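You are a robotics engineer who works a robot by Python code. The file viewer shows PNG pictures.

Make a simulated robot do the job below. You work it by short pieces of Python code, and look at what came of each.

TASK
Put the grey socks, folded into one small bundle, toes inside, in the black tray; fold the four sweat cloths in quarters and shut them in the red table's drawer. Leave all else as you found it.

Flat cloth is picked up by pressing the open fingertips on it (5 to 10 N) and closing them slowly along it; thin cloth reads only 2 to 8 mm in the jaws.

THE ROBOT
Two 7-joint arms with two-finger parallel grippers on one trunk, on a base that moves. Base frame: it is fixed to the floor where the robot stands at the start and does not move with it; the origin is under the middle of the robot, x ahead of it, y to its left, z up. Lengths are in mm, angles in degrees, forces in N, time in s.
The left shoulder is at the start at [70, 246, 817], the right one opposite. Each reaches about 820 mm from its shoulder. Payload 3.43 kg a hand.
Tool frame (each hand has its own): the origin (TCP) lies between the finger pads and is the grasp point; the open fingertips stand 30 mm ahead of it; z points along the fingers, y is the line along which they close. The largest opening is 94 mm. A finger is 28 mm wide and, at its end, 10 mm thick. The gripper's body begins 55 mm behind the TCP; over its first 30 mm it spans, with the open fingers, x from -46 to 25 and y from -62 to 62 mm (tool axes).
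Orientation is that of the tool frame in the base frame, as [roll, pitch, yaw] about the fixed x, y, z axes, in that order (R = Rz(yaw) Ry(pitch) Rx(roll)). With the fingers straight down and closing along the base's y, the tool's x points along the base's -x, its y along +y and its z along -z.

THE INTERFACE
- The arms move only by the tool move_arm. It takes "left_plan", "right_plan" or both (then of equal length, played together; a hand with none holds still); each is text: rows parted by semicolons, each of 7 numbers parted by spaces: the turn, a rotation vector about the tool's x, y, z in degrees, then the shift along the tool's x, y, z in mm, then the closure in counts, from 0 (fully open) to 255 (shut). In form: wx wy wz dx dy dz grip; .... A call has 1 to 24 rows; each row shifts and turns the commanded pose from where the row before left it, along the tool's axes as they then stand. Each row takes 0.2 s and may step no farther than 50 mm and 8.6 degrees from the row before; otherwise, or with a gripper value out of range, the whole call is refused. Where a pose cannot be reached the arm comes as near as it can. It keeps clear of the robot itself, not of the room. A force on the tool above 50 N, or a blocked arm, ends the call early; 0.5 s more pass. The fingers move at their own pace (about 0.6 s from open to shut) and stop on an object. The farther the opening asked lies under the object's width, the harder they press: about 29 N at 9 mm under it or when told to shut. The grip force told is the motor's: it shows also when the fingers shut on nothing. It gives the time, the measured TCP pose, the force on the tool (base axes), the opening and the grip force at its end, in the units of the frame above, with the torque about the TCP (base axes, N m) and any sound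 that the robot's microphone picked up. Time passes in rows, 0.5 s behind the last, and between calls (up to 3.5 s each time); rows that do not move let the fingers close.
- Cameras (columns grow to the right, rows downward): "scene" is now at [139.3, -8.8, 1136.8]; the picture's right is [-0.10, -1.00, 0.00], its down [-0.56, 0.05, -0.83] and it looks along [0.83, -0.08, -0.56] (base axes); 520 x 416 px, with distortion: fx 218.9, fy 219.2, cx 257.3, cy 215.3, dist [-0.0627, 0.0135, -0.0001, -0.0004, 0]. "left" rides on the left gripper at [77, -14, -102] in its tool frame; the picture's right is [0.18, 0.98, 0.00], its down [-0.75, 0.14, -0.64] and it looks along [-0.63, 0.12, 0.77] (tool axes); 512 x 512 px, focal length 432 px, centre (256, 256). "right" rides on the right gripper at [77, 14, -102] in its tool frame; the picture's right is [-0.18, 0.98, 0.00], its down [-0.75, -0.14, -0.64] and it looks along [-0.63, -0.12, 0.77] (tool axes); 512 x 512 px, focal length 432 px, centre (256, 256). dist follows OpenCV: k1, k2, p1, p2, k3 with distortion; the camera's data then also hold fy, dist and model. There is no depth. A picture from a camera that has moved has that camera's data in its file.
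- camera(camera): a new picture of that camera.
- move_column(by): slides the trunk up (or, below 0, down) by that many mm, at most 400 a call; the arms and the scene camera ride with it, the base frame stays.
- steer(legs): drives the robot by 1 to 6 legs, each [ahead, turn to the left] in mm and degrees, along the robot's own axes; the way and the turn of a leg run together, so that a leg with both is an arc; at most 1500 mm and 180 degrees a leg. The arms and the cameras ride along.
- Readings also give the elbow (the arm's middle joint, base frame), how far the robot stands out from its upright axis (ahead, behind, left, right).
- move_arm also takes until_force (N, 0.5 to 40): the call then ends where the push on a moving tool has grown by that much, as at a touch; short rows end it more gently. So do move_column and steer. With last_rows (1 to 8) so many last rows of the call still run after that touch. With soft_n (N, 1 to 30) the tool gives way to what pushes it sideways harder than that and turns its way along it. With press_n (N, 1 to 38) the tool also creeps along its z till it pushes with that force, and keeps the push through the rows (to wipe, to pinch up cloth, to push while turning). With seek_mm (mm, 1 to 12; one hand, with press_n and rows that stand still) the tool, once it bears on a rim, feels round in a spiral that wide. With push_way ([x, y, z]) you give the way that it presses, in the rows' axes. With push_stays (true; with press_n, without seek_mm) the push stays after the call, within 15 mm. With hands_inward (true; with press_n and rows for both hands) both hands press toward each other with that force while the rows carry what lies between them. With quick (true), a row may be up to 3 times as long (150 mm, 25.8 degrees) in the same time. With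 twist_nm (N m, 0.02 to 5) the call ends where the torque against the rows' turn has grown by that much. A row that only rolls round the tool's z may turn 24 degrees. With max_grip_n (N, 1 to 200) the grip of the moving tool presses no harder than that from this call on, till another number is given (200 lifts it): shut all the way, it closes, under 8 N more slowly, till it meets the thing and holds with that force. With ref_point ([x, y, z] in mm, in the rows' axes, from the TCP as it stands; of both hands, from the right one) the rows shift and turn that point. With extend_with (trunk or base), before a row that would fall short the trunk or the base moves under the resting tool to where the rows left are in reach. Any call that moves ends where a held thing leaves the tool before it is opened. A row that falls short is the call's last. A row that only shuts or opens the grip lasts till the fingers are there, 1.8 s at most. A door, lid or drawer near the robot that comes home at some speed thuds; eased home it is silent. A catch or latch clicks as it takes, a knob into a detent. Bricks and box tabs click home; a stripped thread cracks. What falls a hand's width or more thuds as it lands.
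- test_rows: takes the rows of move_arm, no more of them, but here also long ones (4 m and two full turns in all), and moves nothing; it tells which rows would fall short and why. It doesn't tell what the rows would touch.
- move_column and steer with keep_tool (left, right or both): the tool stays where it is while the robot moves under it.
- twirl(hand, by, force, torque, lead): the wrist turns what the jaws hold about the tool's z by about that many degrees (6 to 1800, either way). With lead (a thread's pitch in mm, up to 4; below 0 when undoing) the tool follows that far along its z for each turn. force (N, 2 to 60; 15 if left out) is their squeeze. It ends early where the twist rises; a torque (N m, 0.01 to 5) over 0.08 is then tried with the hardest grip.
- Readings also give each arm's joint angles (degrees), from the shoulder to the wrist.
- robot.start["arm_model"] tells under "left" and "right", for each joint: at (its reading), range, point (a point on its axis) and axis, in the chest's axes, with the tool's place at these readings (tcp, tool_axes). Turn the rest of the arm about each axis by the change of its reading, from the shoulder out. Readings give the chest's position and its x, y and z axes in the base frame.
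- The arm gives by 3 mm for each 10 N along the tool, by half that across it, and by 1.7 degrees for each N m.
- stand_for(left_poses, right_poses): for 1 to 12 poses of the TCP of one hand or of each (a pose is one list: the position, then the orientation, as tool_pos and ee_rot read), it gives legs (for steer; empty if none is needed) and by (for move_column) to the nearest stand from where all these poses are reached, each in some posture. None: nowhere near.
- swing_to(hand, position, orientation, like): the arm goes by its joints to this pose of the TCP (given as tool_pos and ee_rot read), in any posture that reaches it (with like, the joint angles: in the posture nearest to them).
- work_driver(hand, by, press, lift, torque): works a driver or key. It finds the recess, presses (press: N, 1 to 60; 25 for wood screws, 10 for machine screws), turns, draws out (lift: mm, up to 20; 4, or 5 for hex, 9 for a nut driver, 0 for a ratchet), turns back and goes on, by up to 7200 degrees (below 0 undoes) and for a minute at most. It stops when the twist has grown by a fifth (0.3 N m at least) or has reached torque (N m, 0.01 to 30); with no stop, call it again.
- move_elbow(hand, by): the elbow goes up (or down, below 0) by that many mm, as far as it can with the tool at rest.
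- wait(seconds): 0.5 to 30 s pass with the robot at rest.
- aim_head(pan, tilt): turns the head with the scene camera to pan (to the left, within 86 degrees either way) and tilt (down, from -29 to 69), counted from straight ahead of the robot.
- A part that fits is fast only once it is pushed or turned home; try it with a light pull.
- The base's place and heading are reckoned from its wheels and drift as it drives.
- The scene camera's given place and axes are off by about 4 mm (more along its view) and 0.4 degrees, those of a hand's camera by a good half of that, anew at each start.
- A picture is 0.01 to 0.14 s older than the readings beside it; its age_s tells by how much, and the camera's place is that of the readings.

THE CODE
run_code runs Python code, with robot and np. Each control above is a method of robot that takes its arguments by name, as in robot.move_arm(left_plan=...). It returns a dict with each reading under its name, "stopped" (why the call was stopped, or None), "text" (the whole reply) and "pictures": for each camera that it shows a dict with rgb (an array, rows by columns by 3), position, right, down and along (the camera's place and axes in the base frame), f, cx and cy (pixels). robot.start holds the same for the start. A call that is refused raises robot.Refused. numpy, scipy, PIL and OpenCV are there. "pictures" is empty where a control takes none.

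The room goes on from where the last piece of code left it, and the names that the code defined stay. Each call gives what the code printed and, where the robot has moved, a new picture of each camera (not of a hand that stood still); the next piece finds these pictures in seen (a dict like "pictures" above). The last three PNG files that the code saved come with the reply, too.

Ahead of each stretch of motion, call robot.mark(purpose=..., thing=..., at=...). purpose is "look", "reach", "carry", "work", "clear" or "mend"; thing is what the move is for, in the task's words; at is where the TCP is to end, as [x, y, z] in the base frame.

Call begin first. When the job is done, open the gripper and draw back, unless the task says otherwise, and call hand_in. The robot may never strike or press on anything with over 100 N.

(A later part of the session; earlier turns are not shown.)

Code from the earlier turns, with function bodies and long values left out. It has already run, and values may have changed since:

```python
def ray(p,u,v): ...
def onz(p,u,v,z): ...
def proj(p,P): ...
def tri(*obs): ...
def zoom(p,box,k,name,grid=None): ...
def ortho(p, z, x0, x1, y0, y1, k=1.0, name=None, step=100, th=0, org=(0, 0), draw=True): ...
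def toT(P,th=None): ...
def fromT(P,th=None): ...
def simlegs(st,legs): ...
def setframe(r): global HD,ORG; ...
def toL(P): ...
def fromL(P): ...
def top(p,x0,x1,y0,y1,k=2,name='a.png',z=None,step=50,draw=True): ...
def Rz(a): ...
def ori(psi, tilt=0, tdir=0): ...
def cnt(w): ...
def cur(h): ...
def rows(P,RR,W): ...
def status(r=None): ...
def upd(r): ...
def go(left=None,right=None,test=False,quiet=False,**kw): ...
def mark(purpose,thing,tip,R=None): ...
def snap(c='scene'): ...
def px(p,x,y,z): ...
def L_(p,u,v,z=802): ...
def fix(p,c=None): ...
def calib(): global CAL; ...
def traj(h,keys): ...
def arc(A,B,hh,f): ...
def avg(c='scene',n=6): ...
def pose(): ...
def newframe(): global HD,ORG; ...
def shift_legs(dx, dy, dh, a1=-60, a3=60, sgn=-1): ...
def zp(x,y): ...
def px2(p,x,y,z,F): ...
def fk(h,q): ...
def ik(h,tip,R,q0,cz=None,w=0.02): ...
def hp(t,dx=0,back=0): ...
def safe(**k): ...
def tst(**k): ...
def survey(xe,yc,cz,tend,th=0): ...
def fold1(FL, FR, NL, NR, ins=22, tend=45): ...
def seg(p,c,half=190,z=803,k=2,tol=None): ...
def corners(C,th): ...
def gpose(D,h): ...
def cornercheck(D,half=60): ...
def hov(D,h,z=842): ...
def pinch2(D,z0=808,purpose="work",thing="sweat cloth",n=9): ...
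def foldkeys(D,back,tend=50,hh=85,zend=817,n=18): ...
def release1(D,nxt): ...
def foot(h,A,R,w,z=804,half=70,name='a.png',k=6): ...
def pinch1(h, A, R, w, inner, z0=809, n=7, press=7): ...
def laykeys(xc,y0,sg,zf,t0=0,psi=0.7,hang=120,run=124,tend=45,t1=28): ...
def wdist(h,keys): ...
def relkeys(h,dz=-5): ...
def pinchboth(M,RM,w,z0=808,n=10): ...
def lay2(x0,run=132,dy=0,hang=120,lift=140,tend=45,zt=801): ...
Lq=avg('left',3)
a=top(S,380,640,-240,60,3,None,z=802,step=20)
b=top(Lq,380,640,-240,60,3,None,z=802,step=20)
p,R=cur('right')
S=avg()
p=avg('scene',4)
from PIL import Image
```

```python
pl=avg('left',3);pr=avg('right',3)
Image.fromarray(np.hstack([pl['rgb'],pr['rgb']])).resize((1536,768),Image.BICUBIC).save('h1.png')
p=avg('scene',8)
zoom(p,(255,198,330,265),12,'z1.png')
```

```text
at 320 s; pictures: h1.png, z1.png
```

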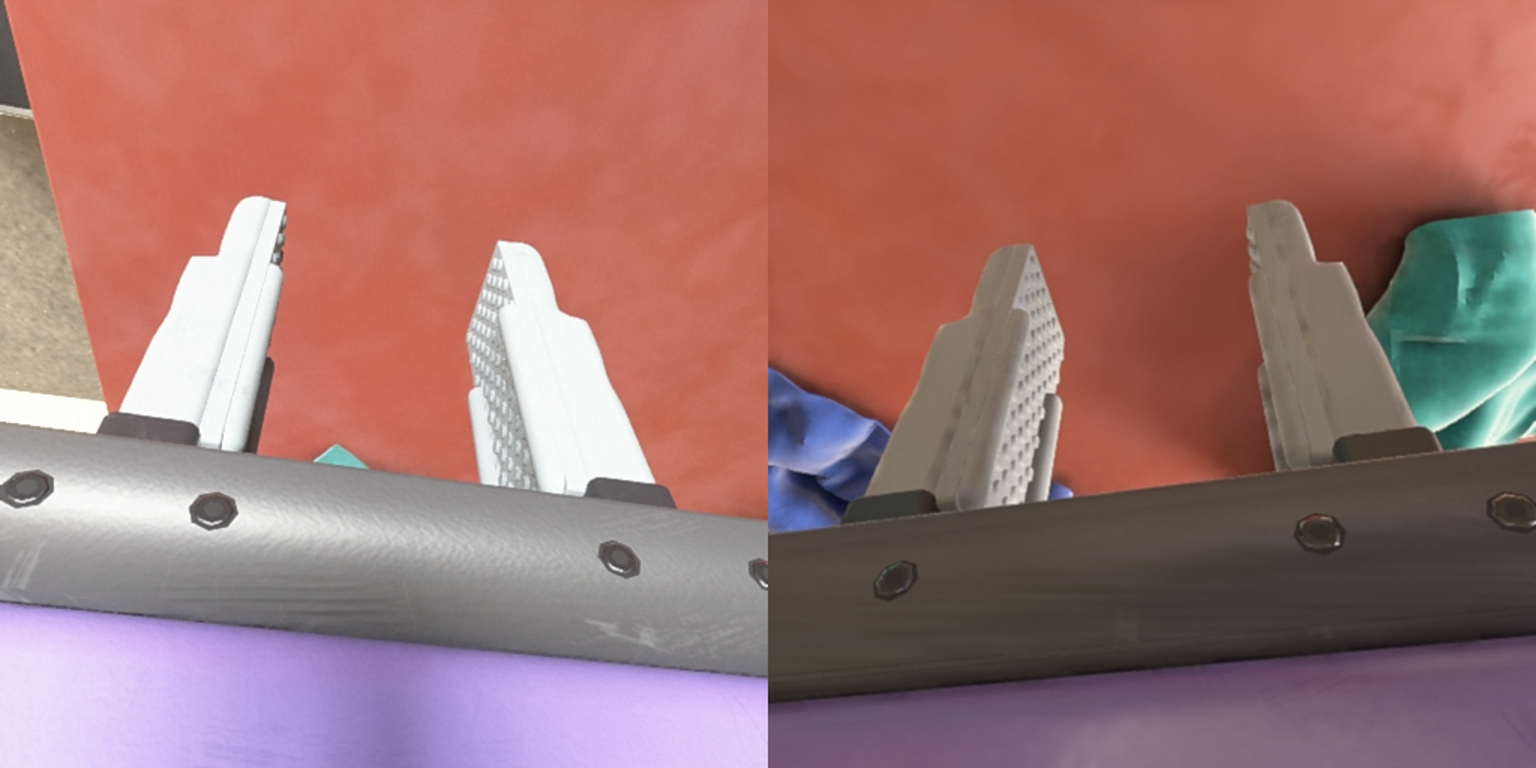

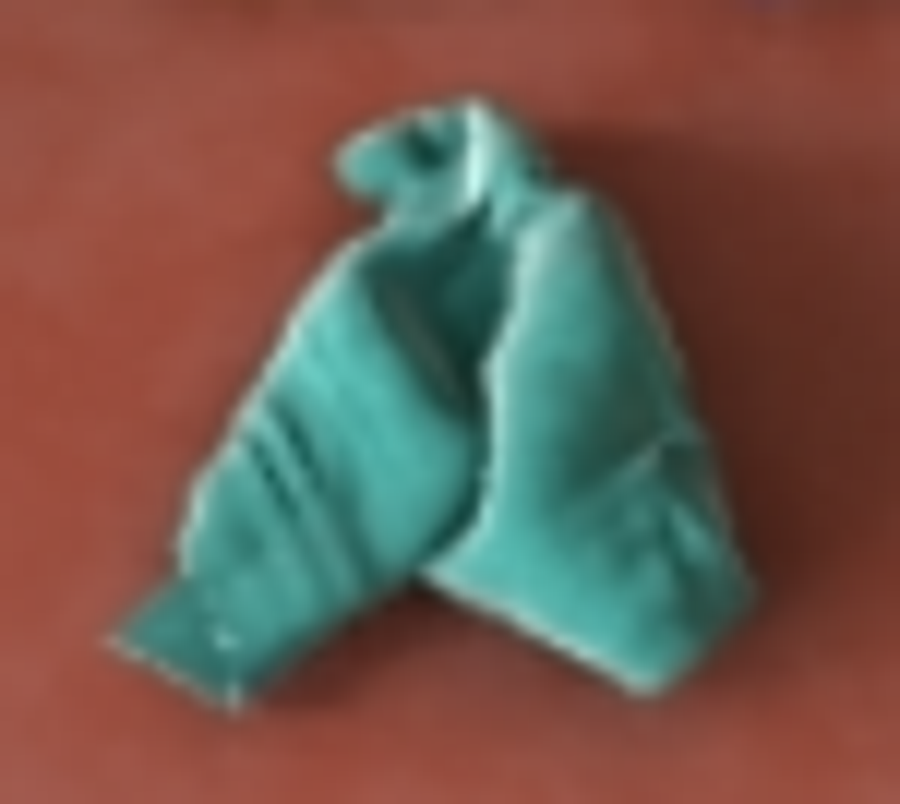

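```python
Rh=ori(0)
mark('mend','sweat cloth (teal), its corner',(474,-36,862),Rh)
r=safe(left=[(12,(474,-36,862),Rh,52)])
pl=avg('left',3);Image.fromarray(pl['rgb']).resize((1024,1024),Image.BICUBIC).save('h1.png')
top(pl,420,560,-230,20,4,'t1.png',z=803,step=20)
```

```text
left tip [473.5 -36.8 862.3] z [0.0, 0.0, -1.0] y [0.0, 1.0, 0.0] F [-0.5  0.3 -0.2] w 53.2 gf 0.0 q [99.4, 8.3, 68.2, 86.1, -54.6, -83.7, 98.0] elb [ 358.   260.5 1188. ]
right tip [ 520.8 -329.9  930.1] z [-0.0, 0.0, -1.0] y [-0.71, 0.71, 0.0] F [-0.3  0.5 -0.5] w 47.0 gf 0.1 q [80.9, 62.7, 101.0, 97.0, -55.7, -114.6, 26.5] elb [ 227.5 -490.5 1132. ]
t 323.6 stopped None chest [   0.1   -0.5 1151.8]
TEXT ["left joints allow a turn about the tool's z of: [290.0, -110.0]"]
at 324 s; pictures: scene, left, h1.png, t1.png
```

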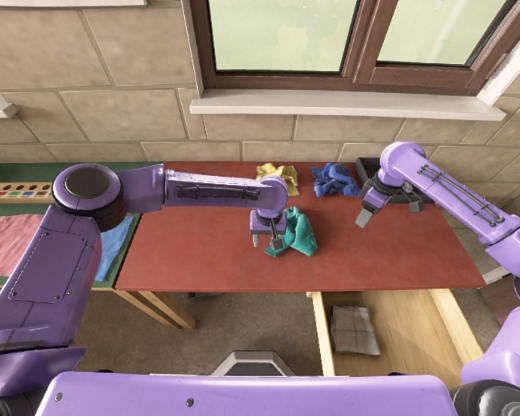

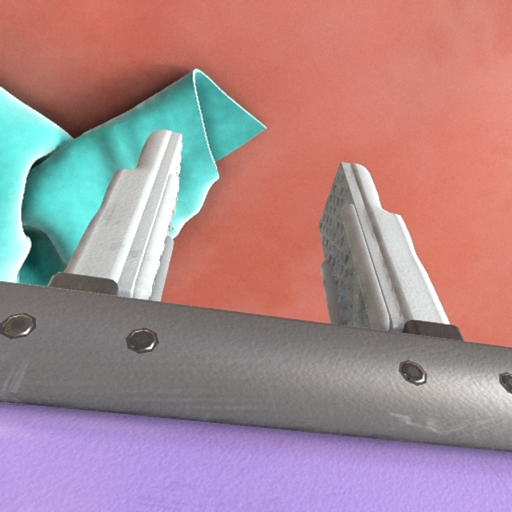

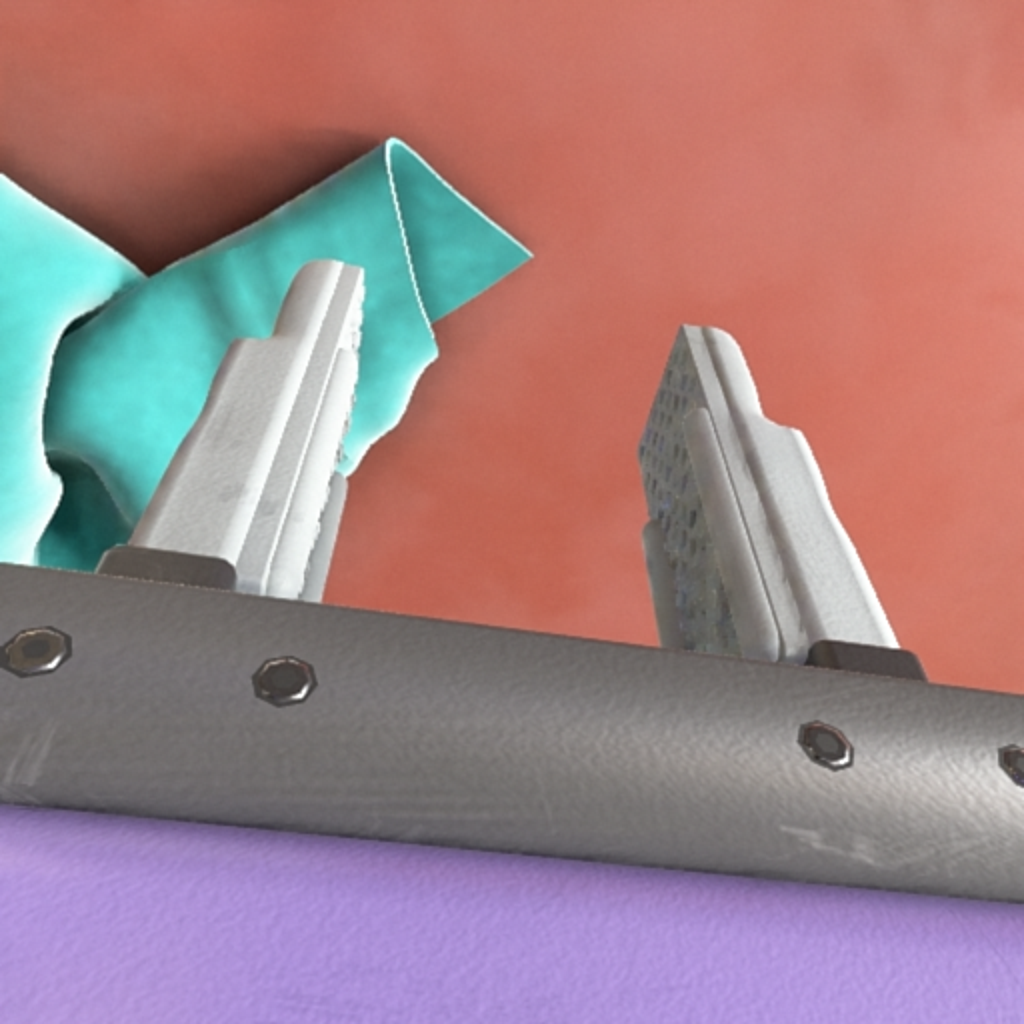

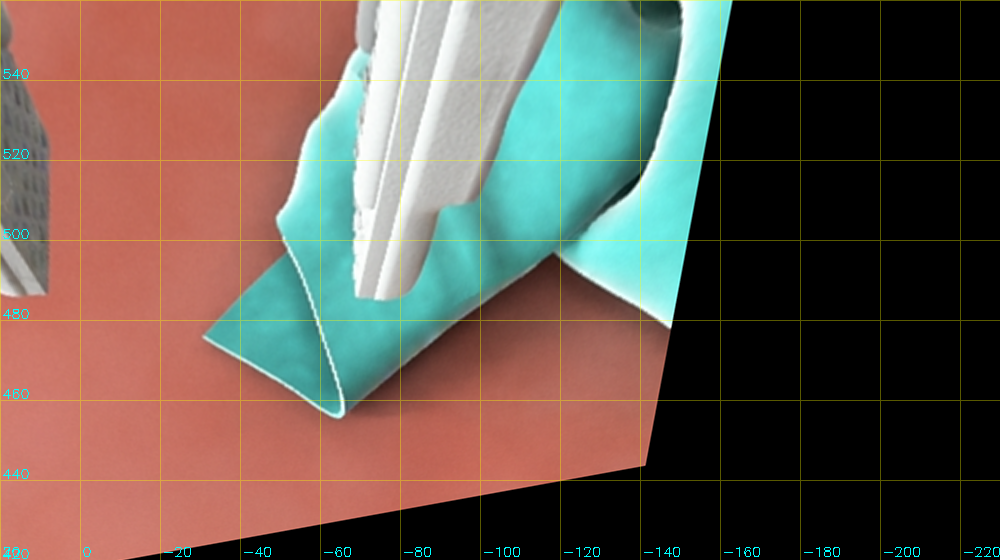

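```python
A=np.array([481,-61,0.])
mark('mend','sweat cloth (teal), its corner',(481,-72,803),Rh)
go(quiet=True,left=[(5,np.r_[A[:2],808],Rh,52)])
p,_=cur('left')
r=go(press_n=7,left=[(3,p,None,52),(12,p+np.array([0,-12,0]),None,0),(14,None,None,0)])
pl=avg('left',2);Image.fromarray(pl['rgb']).resize((1024,1024),Image.BICUBIC).save('h1.png')
```

```text
left tip [481.3 -72.  802.1] z [0.01, -0.0, -1.0] y [-0.0, 1.0, -0.0] F [0.2 2.6 7.4] w 6.2 gf 3.1 q [92.0, -0.8, 65.4, 74.0, -58.7, -78.9, 95.2] elb [ 359.8  215.  1148. ]
right tip [ 520.1 -329.5  930.7] z [-0.0, -0.0, -1.0] y [-0.71, 0.71, 0.0] F [-0.2  0.3  0.1] w 47.0 gf 0.1 q [81.1, 62.7, 101.0, 97.0, -55.5, -114.8, 26.7] elb [ 227.5 -490.5 1131. ]
t 328.2 stopped None chest [  -0.8   -0.1 1150.2]
TEXT ["left joints allow a turn about the tool's z of: [270.0, -100.0]"]
at 328 s; pictures: scene, left, h1.png
```

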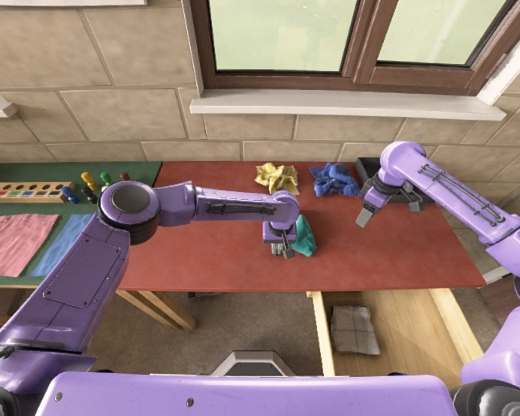

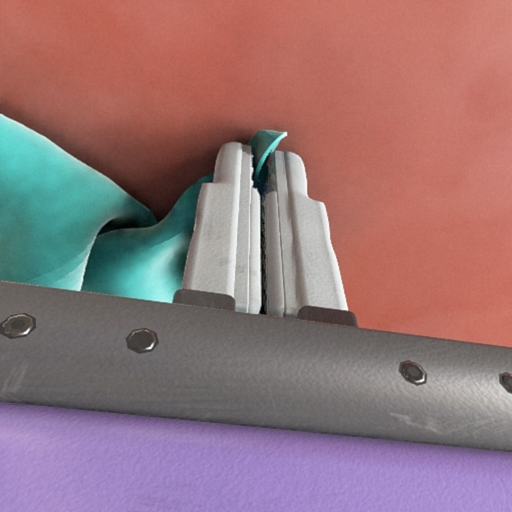

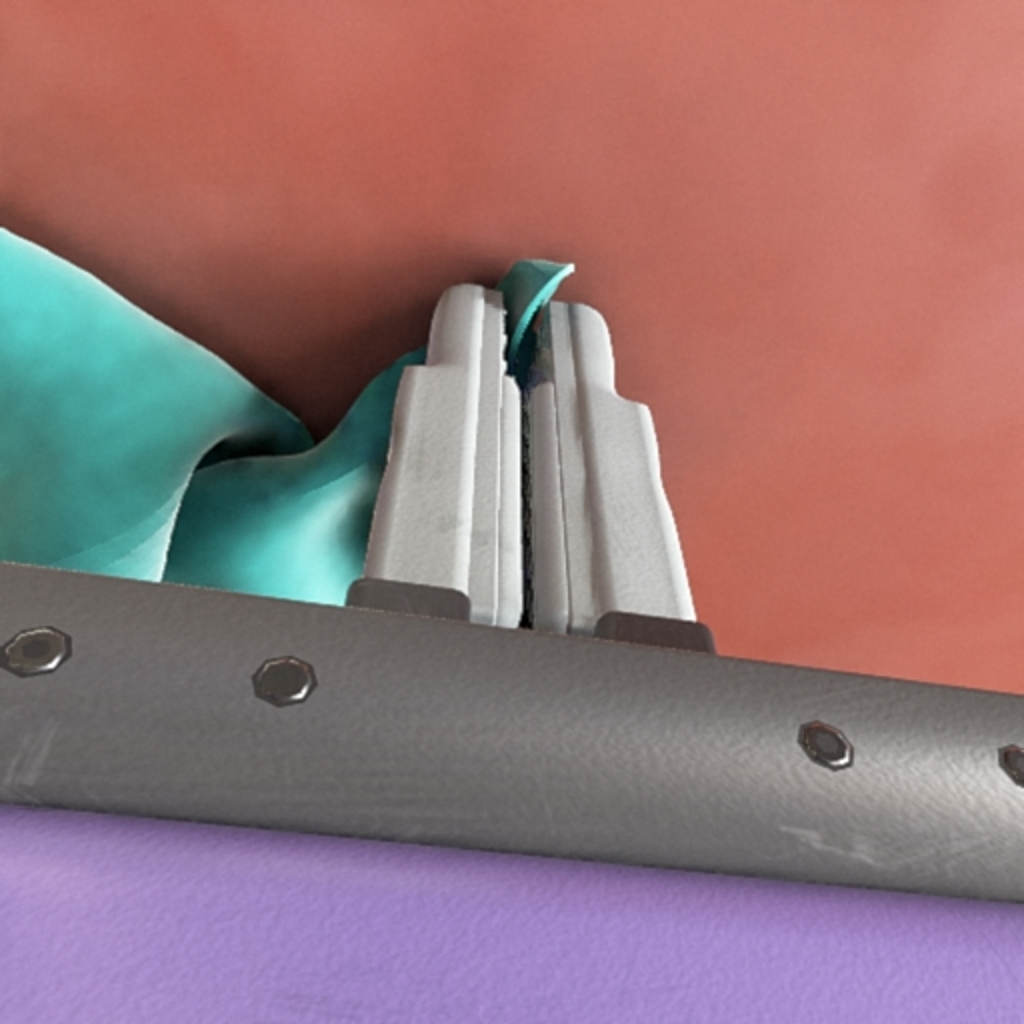

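```python
R1=ori(-90,35,-90)
K=[(3,(483,-74,850),None,0),(10,(520,-70,1030),ori(-40,14,-90),0),(18,(530,-20,1195),R1,0),(20,None,None,0)]
t=go(left=K,test=True)
print(wdist('left',K))
```

```text
left max step [28.8  6.7]
every row is in reach
[534. 532. 529. 527. 520. 516. 515. 517. 520. 525. 529. 526. 524. 523.
 524. 526. 528. 530. 531. 531. 531.]
at 328 s; pictures: scene
```

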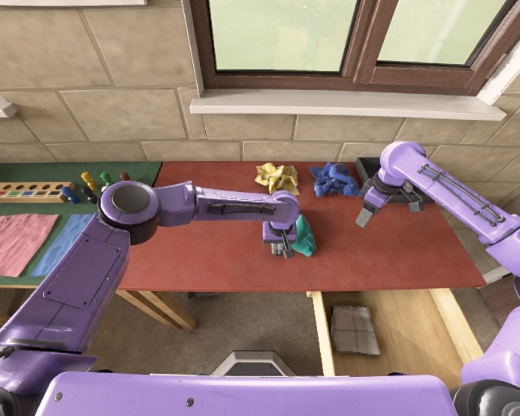

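```python
mark('mend','sweat cloth (teal)',(530,-20,1195),R1)
r=go(left=K)
p=avg('scene',6)
zoom(p,(215,70,335,250),5,'z1.png')
```

```text
left tip [ 531.9  -19.  1191.8] z [-0.01, -0.58, -0.82] y [1.0, 0.0, -0.01] F [-0.6  0.5 -0.8] w 2.4 gf 28.6 q [100.5, 22.7, 112.7, 75.2, -33.2, -107.3, 4.3] elb [ 340.9  332.5 1213. ]
right tip [ 521.  -329.8  930. ] z [-0.0, 0.0, -1.0] y [-0.71, 0.71, 0.0] F [-0.  -0.4 -0.3] w 47.0 gf 0.1 q [81.0, 62.7, 101.0, 97.0, -55.6, -114.7, 26.6] elb [ 227.5 -490.5 1132. ]
t 332.3 stopped None chest [   0.4   -0.3 1151.1]
TEXT ["left joints allow a turn about the tool's z of: [200.0, -220.0]"]
at 333 s; pictures: scene, left, z1.png
```

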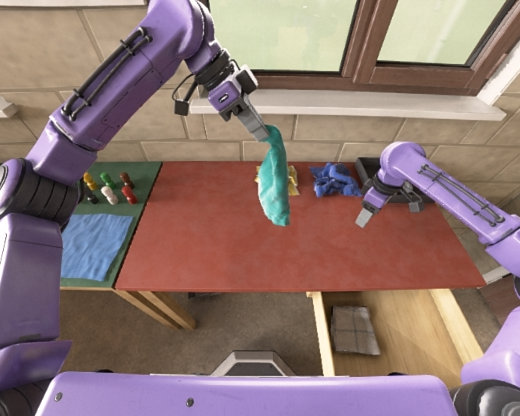

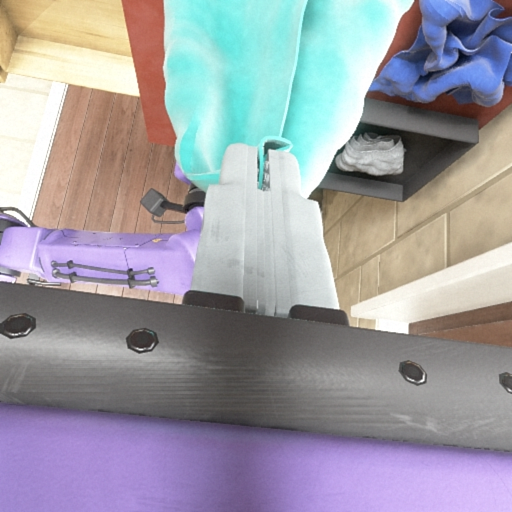

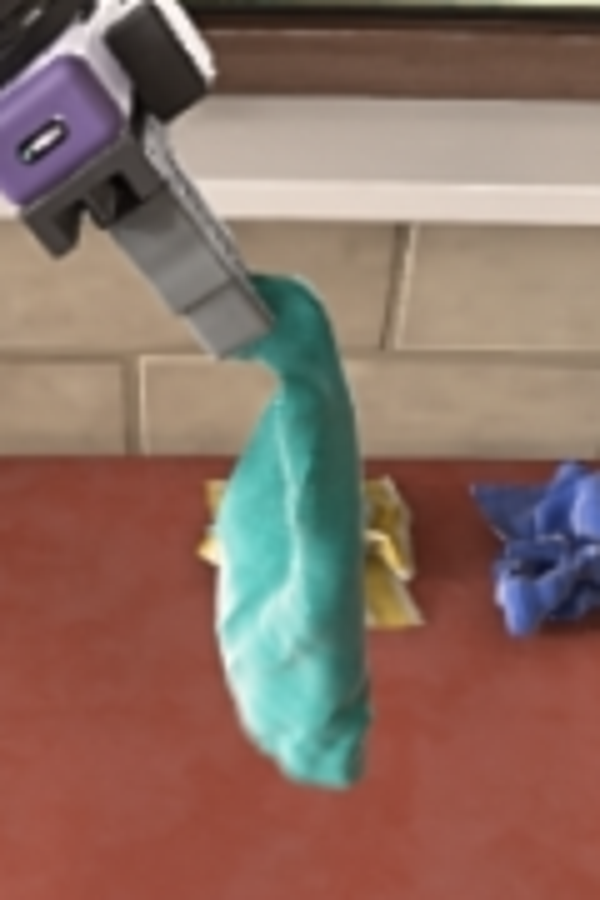

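```python
def onx(p,u,v,x):
    a=np.array(L_(p,u,v,800));b=np.array(L_(p,u,v,1100))
    a=np.r_[a[:2],800];b=np.r_[b[:2],1100]
    t=(x-a[0])/(b[0]-a[0]);return (a+t*(b-a)).round()
for (u,v) in [(320,785),(220,620),(365,700),(300,275),(245,345)]:
    print((u,v),[onx(p,215+u/5-.5,70+v/5-.5,x) for x in (490,530,570)])
```

```text
(320, 785) [array([490., -70., 926.]), array([530., -77., 869.]), array([570., -85., 812.])]
(220, 620) [array([ 490.,   -9., 1063.]), array([ 530.,  -10., 1021.]), array([570., -11., 979.])]
(365, 700) [array([ 490.,  -87., 1004.]), array([530., -96., 956.]), array([ 570., -105.,  907.])]
(300, 275) [array([ 490.,  -35., 1241.]), array([ 530.,  -38., 1219.]), array([ 570.,  -41., 1196.])]
(245, 345) [array([ 490.,  -16., 1212.]), array([ 530.,  -17., 1187.]), array([ 570.,  -19., 1161.])]
at 333 s; pictures: none, as the robot has not moved
```

```python
R2=ori(90,52,90)
mark('mend','sweat cloth (teal), second corner',(545,-215,1000),R2)
r=safe(right=[(11,(545,-215,1000),R2,70)])
pr=avg('right',3);Image.fromarray(pr['rgb'][:340]).resize((1280,850),Image.BICUBIC).save('h1.png')
p=avg('scene',6)
zoom(p,(235,110,335,250),6,'z1.png')
```

```text
left tip [ 531.9  -19.1 1191.8] z [-0.01, -0.57, -0.82] y [1.0, 0.0, -0.01] F [ 0.1  0.9 -1. ] w 2.4 gf 29.2 q [100.6, 22.6, 112.7, 75.1, -33.1, -107.4, 4.3] elb [ 341.1  331.5 1213. ]
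right tip [ 545.  -214.6 1000.1] z [-0.0, 0.79, -0.62] y [-1.0, -0.0, -0.0] F [ 0.6  0.5 -1. ] w 71.0 gf 0.1 q [66.6, 60.7, 119.1, 86.5, -25.8, -92.9, -42.3] elb [ 226.8 -486.6 1098. ]
t 335.3 stopped None chest [   0.1   -0.4 1150.3]
TEXT ["right joints allow a turn about the tool's z of: [230.0, -140.0]"]
at 335 s; pictures: scene, right, h1.png, z1.png
```

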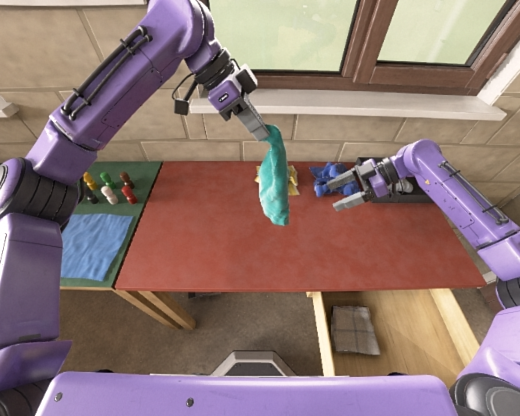

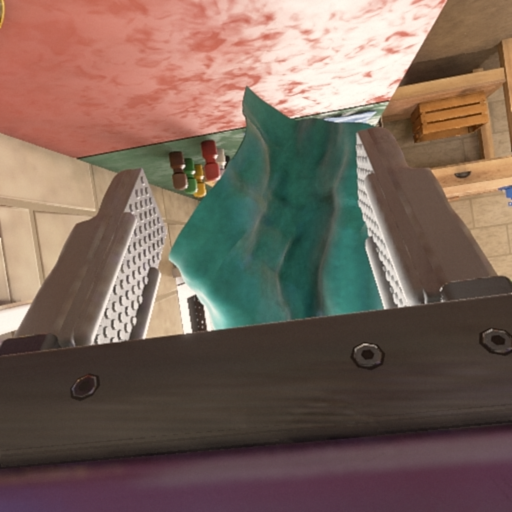

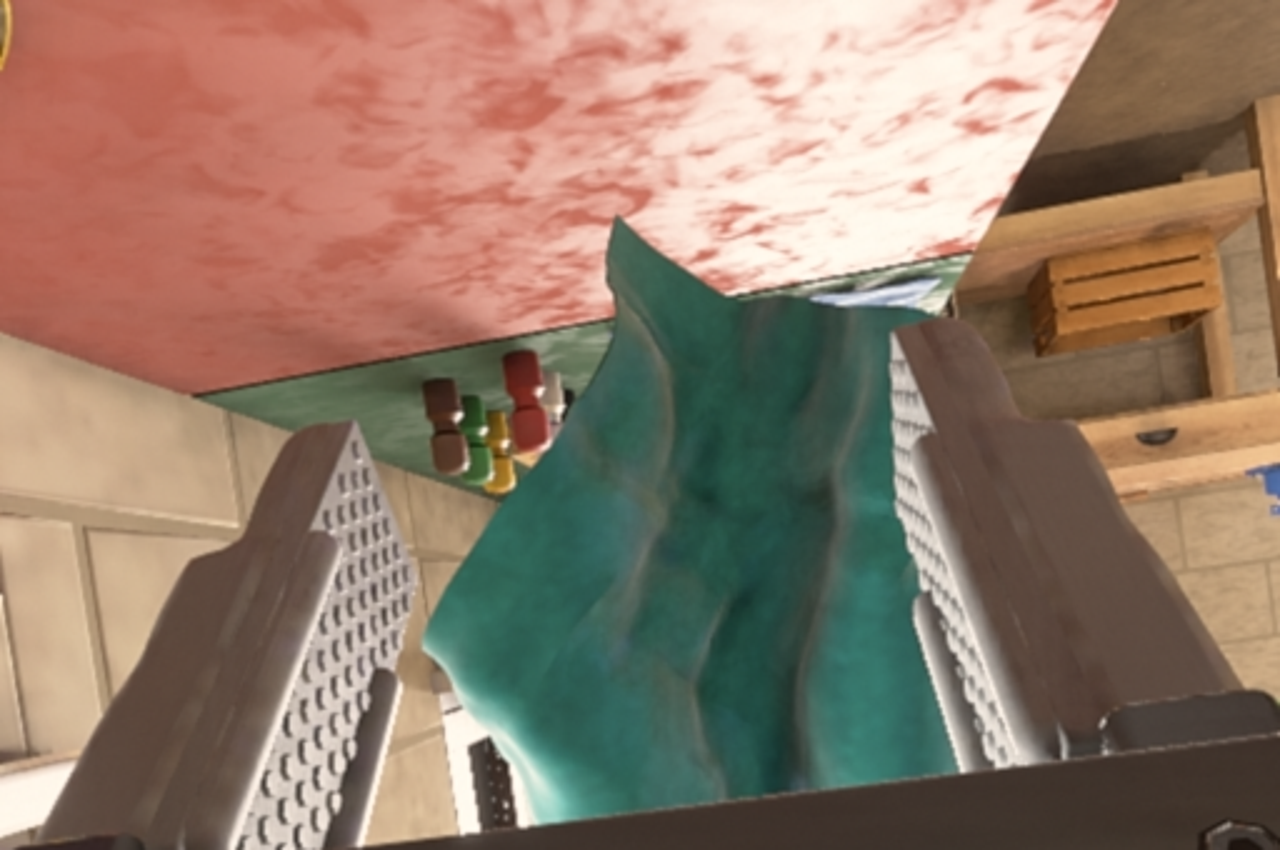

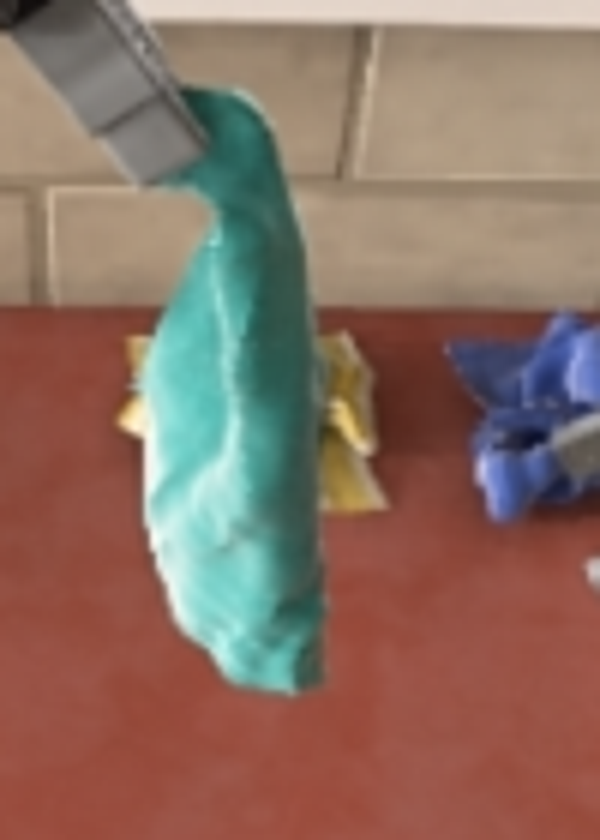

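```python
for j in robot.start['arm_model']['left']['joints'] if 'joints' in robot.start['arm_model']['left'] else robot.start['arm_model']['left']: print(j if not isinstance(j,dict) else j['range'])
for psi,tl,td in [(45,20,-45),(45,25,-20),(45,30,0),(30,25,-30),(45,10,-45),(45,35,45)]:
    K=[(8,(530,-20,1195),ori((psi-90)/2,(35+tl)/2,(td-90)/2),0),(18,(530,-20,1195),ori(psi,tl,td),0),(21,None,None,0)]
    print(psi,tl,td,end=' ');go(left=K,test=True)
```

```text
at
range
point
axis
slides
tcp
tool_axes
45 20 -45 left max step [1.5 8.2]
every row is in reach
45 25 -20 left max step [1.8 8.1]
every row is in reach
45 30 0 left max step [2.1 8.1]
every row is in reach
30 25 -30 left max step [1.6 7.2]
every row is in reach
45 10 -45 left max step [1.7 8.3]
every row is in reach
45 35 45 left max step [2.9 8.4]
every row is in reach
at 335 s; pictures: scene
```

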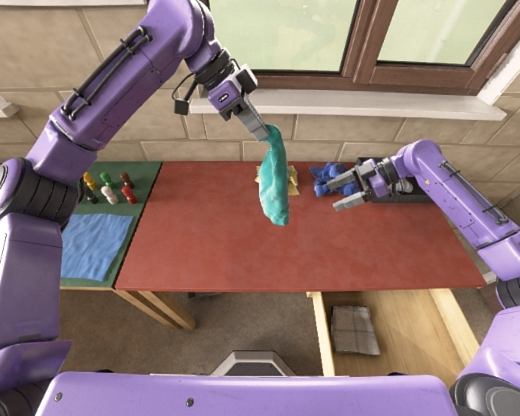

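```python
R3=ori(45,22,-30)
K=[(9,(522,-25,1195),ori(-22,28,-60),0),(18,(515,-35,1195),R3,0),(22,None,None,0)]
mark('mend','sweat cloth (teal), second corner',(515,-35,1195),R3)
r=safe(left=K)
pr=avg('right',3);Image.fromarray(pr['rgb'][:340]).resize((1280,850),Image.BICUBIC).save('h1.png')
p=avg('scene',6)
zoom(p,(220,110,320,250),6,'z1.png')
```

```text
left tip [ 515.4  -35.5 1194.9] z [0.33, -0.19, -0.92] y [-0.64, 0.67, -0.37] F [ 0.3 -0.7 -1.1] w 2.4 gf 29.3 q [134.9, 15.3, 75.9, 82.8, -32.6, -91.8, 137.2] elb [ 278.   294.7 1347. ]
right tip [ 544.8 -214.9 1000. ] z [-0.0, 0.79, -0.62] y [-1.0, -0.0, 0.0] F [ 0.9  0.1 -1.2] w 71.0 gf 0.1 q [66.7, 60.7, 119.1, 86.6, -25.8, -93.0, -42.1] elb [ 226.8 -486.6 1098. ]
t 339.8 stopped None chest [   0.1   -0.6 1149.3]
TEXT ["left joints allow a turn about the tool's z of: [350.0, -80.0]"]
at 340 s; pictures: scene, left, h1.png, z1.png
```

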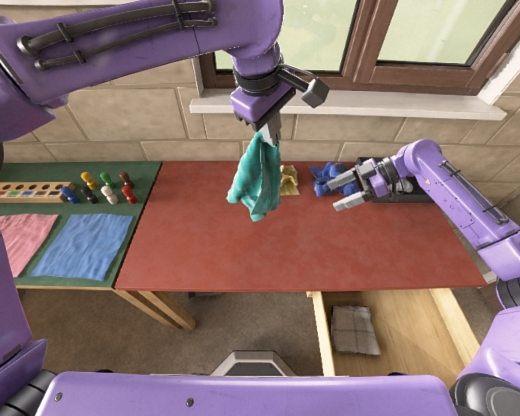

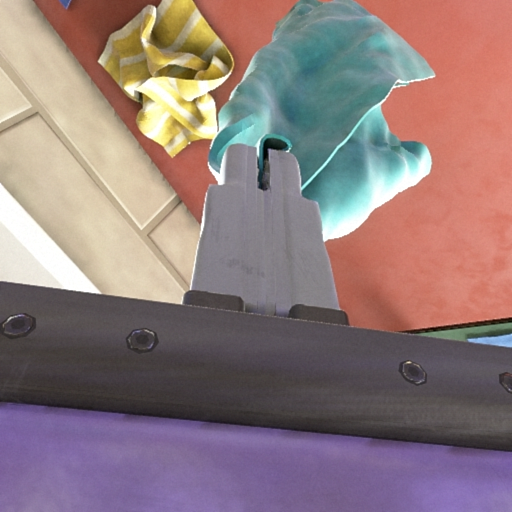

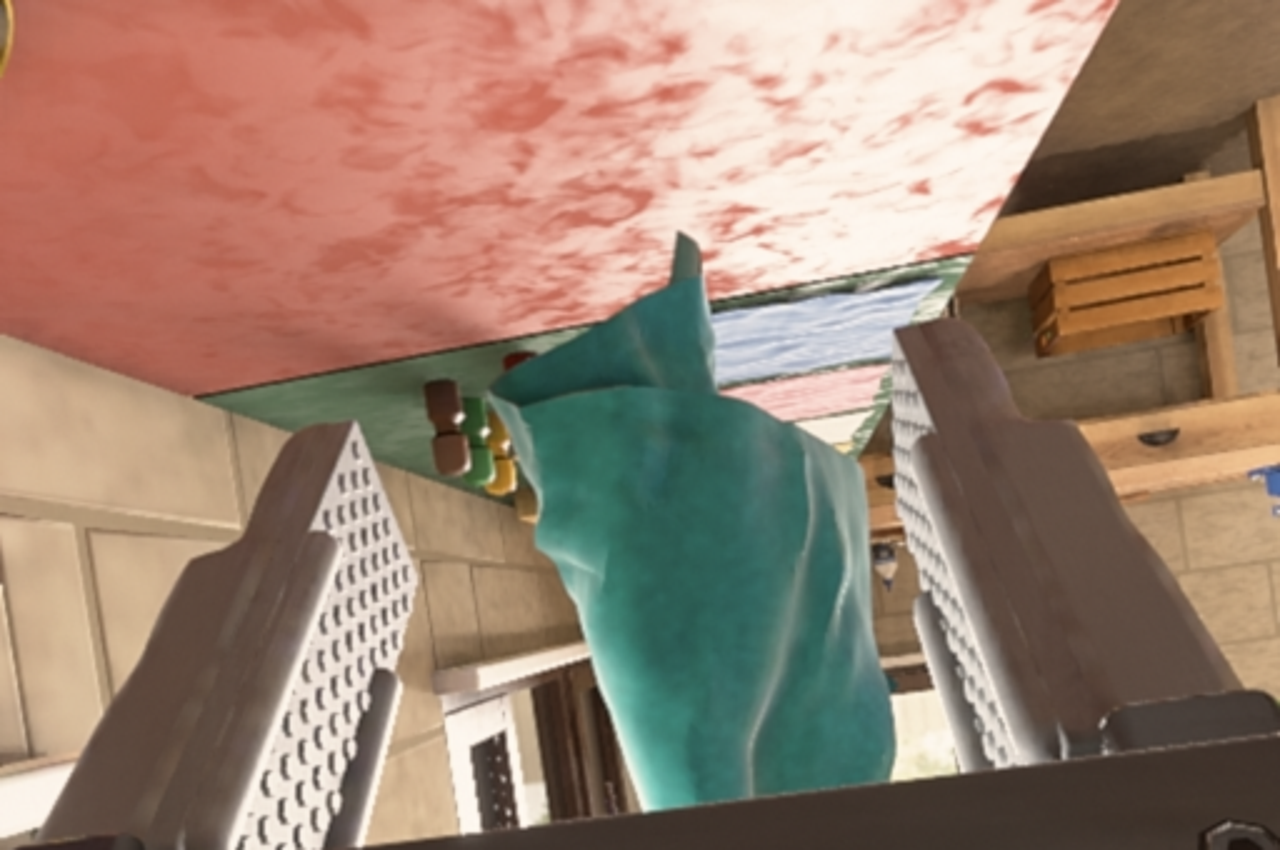

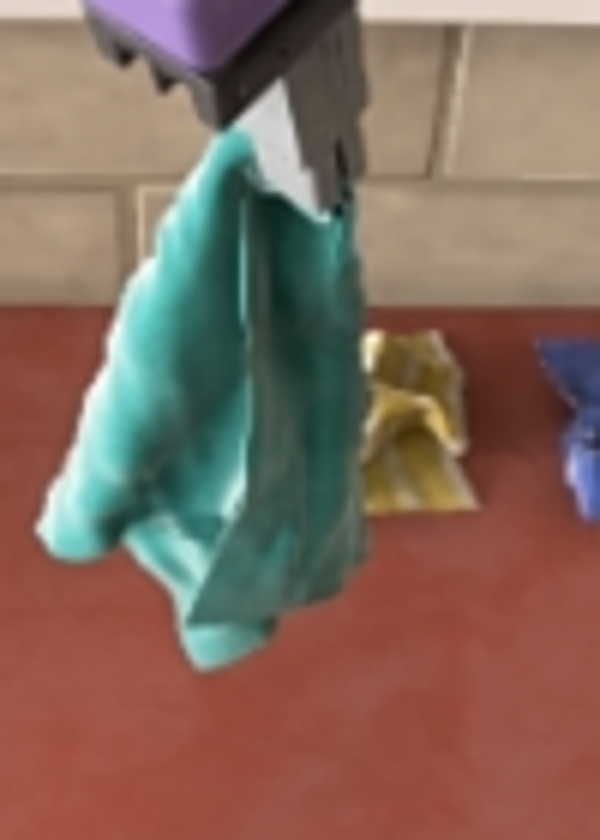

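```python
pl=avg('left',3);pr=avg('right',3);p=avg('scene',8)
zoom(pl,(190,0,470,260),4,'h1.png')
zoom(p,(235,170,295,230),14,'z1.png')
X,e=tri((pl,436,76),(p,250.8,213.7));print(toL(X).round(1),e)
print('in right cam',proj(pr,X[None]))
X2,e=tri((pr,273,93),(p,253.8,221));print('bottom',toL(X2).round(1),e)
zoom(pr,(170,70,400,330),4,'h2.png')
```

```text
[487.1  10.6 986.6] [1.2, 1.2]
in right cam [[351.4 191.1]]
bottom [537.1   2.9 892.7] [4.4, 4.4]
at 341 s; pictures: h1.png, z1.png, h2.png
```

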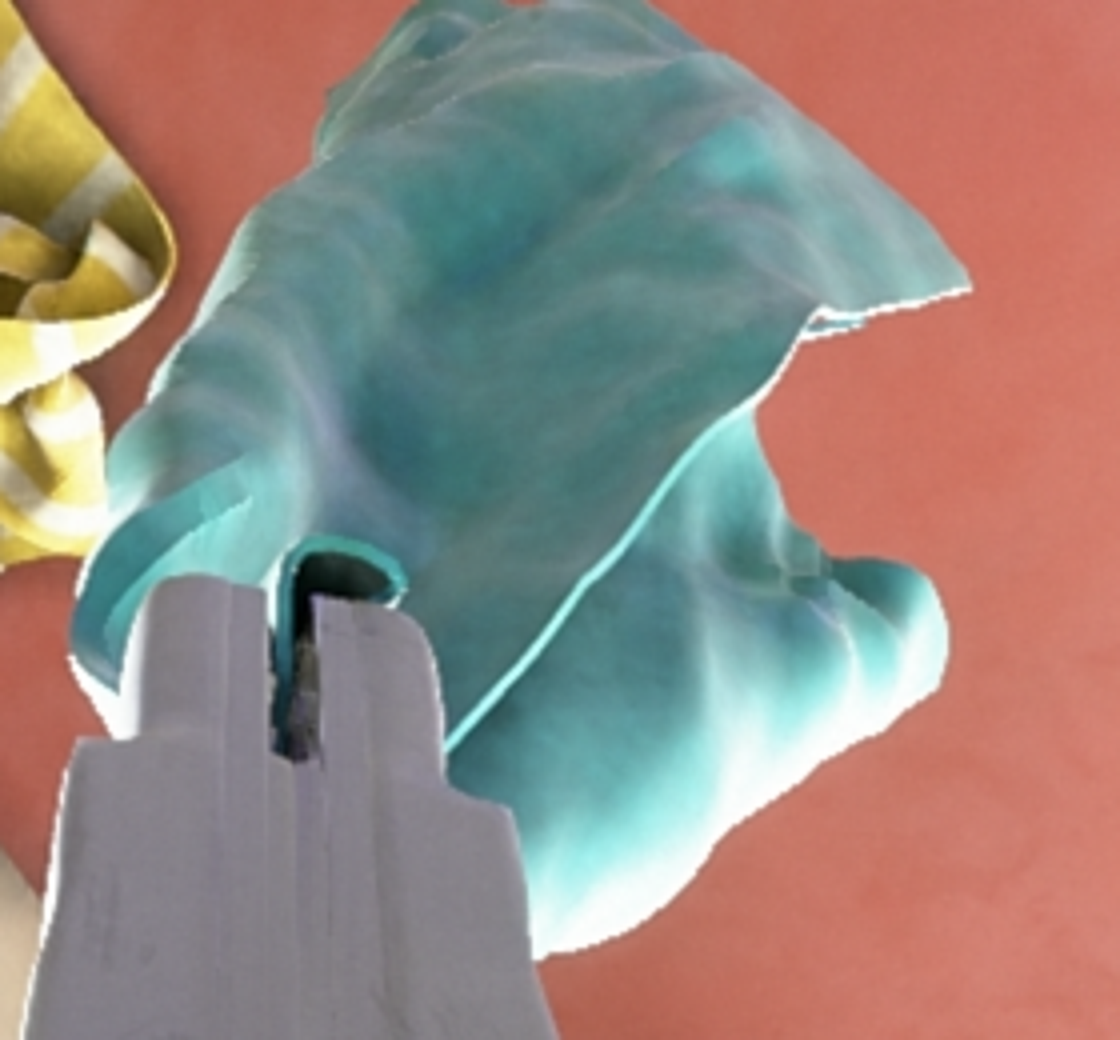

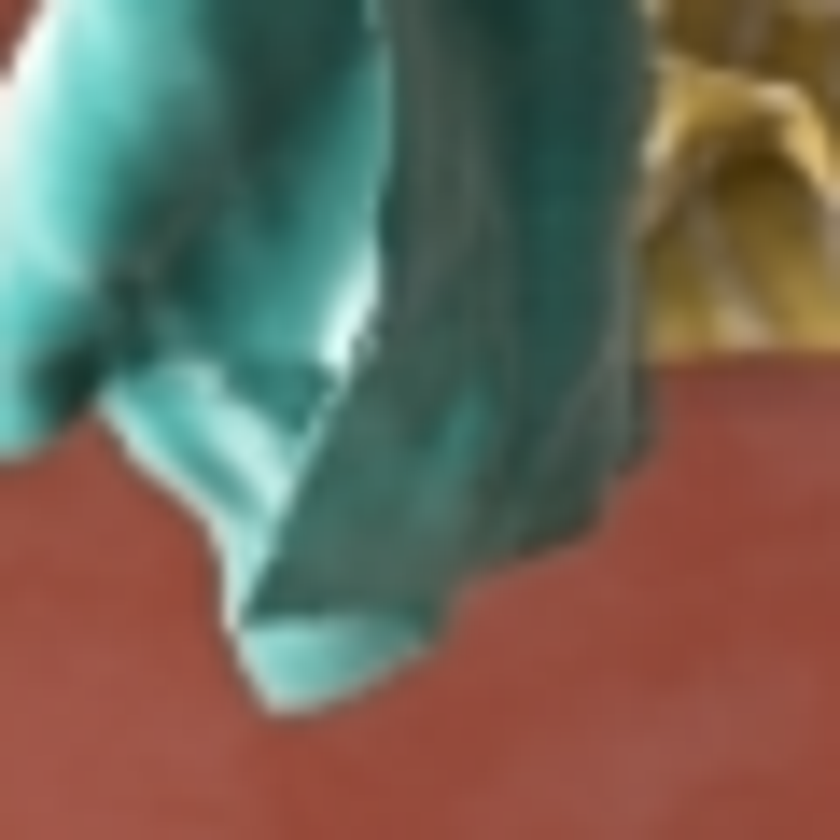

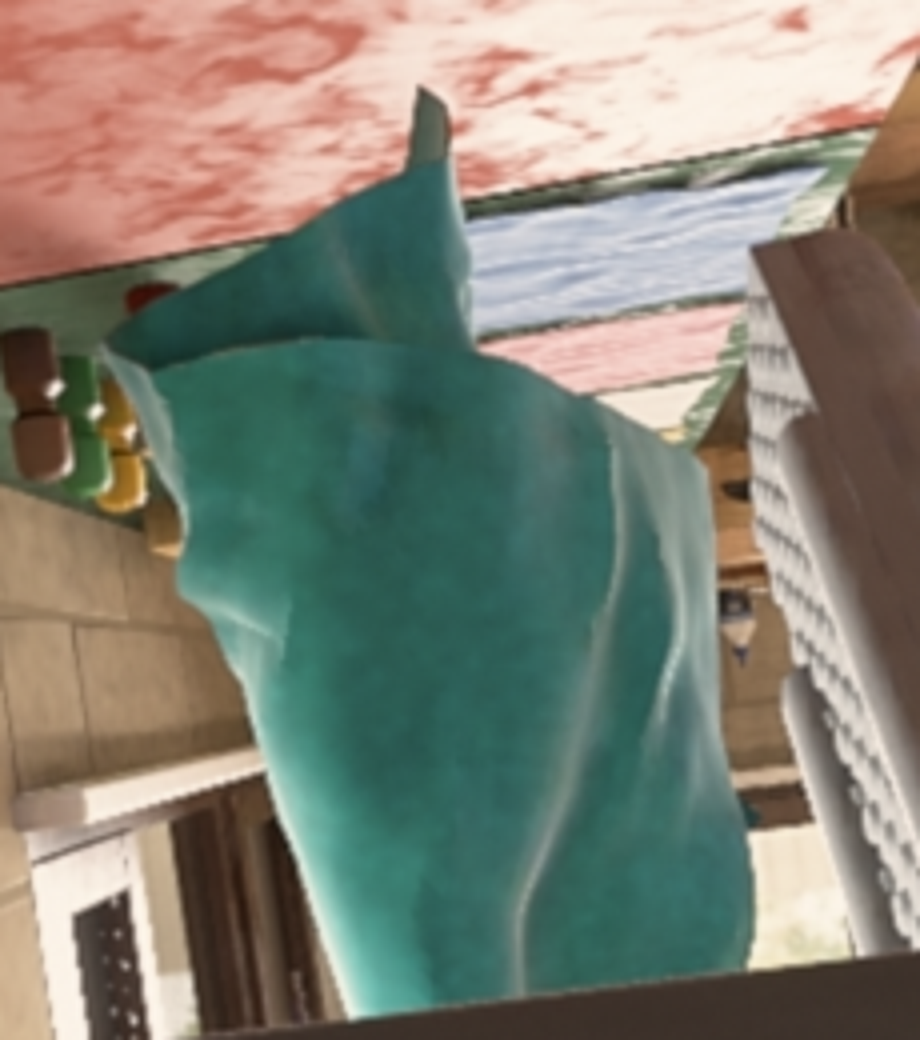

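```python
def camL(h,tip,R):
    s=-1 if h=='left' else 1
    pos=np.array(tip,float)-30*R[:,2]+R@np.array([77,14*s,-102])
    return pos,R@np.array([-.18*s,.98,0]),R@np.array([-.75,-.14*s,-.64]),R@np.array([-.63,-.12*s,.77])
def pc(h,tip,R,X):
    o,a,b,c=camL(h,tip,R);d=np.array(X,float)-o;return (256+432*np.array([d@a,d@b])/(d@c)).round()
print(pc('left',*cur('left'),(487,10.6,986.6)))
for psi,tl,td in [(-135,12,-90),(-135,20,-60),(-135,20,-45),(-135,25,-30),(-125,15,-45)]:
    T=np.array([534,-14,1195.]);Cp=T+Rz(psi-45)@np.array([-26,46,-210])
    K=[(12,(525,-25,1195),ori((45+psi)/2,(22+tl)/2,(td-30)/2),0),(24,T,ori(psi,tl,td),0)]
    print(psi,tl,td,Cp.round(),pc('left',T,ori(psi,tl,td),Cp),end=' ');go(left=K,right=[(14,(560,-175,1000),ori(90,70,90),70)],test=True)
```

```text
[437.  76.]
-135 12 -90 [560. -60. 985.] [287.  14.] left max step [1.8 7.5]
right max step [3.8 1.3]
every row is in reach
-135 20 -60 [560. -60. 985.] [228.  21.] left max step [1.6 7.4]
right max step [3.8 1.3]
every row is in reach
-135 20 -45 [560. -60. 985.] [221.  49.] left max step [1.5 7.5]
right max step [3.8 1.3]
every row is in reach
-135 25 -30 [560. -60. 985.] [197.  80.] left max step [1.3 7.5]
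right max step [3.8 1.3]
every row is in reach
-125 15 -45 [568. -55. 985.] [249.  40.] left max step [1.5 7.1]
right max step [3.8 1.3]
every row is in reach
at 341 s; pictures: scene
```

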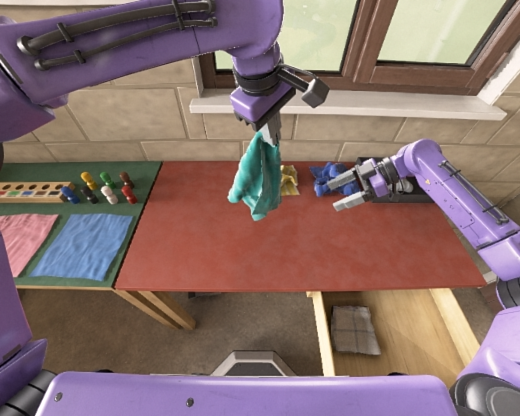

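```python
T=np.array([525,-5,1195.]);R4=ori(-135,12,-60);R5=ori(90,70,90)
K=[(12,(520,-15,1195),ori(-45,17,-45),0),(24,T,R4,0)]
mark('mend','sweat cloth (teal), second corner',(555,-170,1000),R5)
r=safe(left=K,right=[(10,(550,-205,1000),ori(90,60,90),60),(24,(555,-170,1000),R5,50)])
pl=avg('left',3);pr=avg('right',3);p=avg('scene',6)
Image.fromarray(np.hstack([pl['rgb'][:340],pr['rgb'][:340]])).resize((1536,510),Image.BICUBIC).save('h1.png')
zoom(p,(235,110,335,250),6,'z1.png')
```

```text
left tip [ 524.7   -4.6 1194.9] z [0.1, -0.18, -0.98] y [0.7, -0.69, 0.2] F [ 0.9 -0.2 -0.5] w 2.4 gf 29.2 q [104.8, 11.4, 114.9, 69.7, -31.4, -139.7, -18.6] elb [ 346.7  276.6 1237. ]
right tip [ 554.9 -170.1  999.8] z [-0.0, 0.94, -0.35] y [-1.0, -0.0, 0.0] F [ 0.9 -0.  -1.2] w 50.0 gf 0.0 q [57.3, 55.6, 123.8, 82.8, -16.4, -84.9, -54.5] elb [ 233.1 -472.1 1066. ]
t 346.2 stopped None chest [   0.2   -0.4 1150.9]
TEXT ["left joints allow a turn about the tool's z of: [170.0, -260.0]", "right joints allow a turn about the tool's z of: [270.0, -130.0]"]
at 347 s; pictures: scene, right, left, h1.png, z1.png
```

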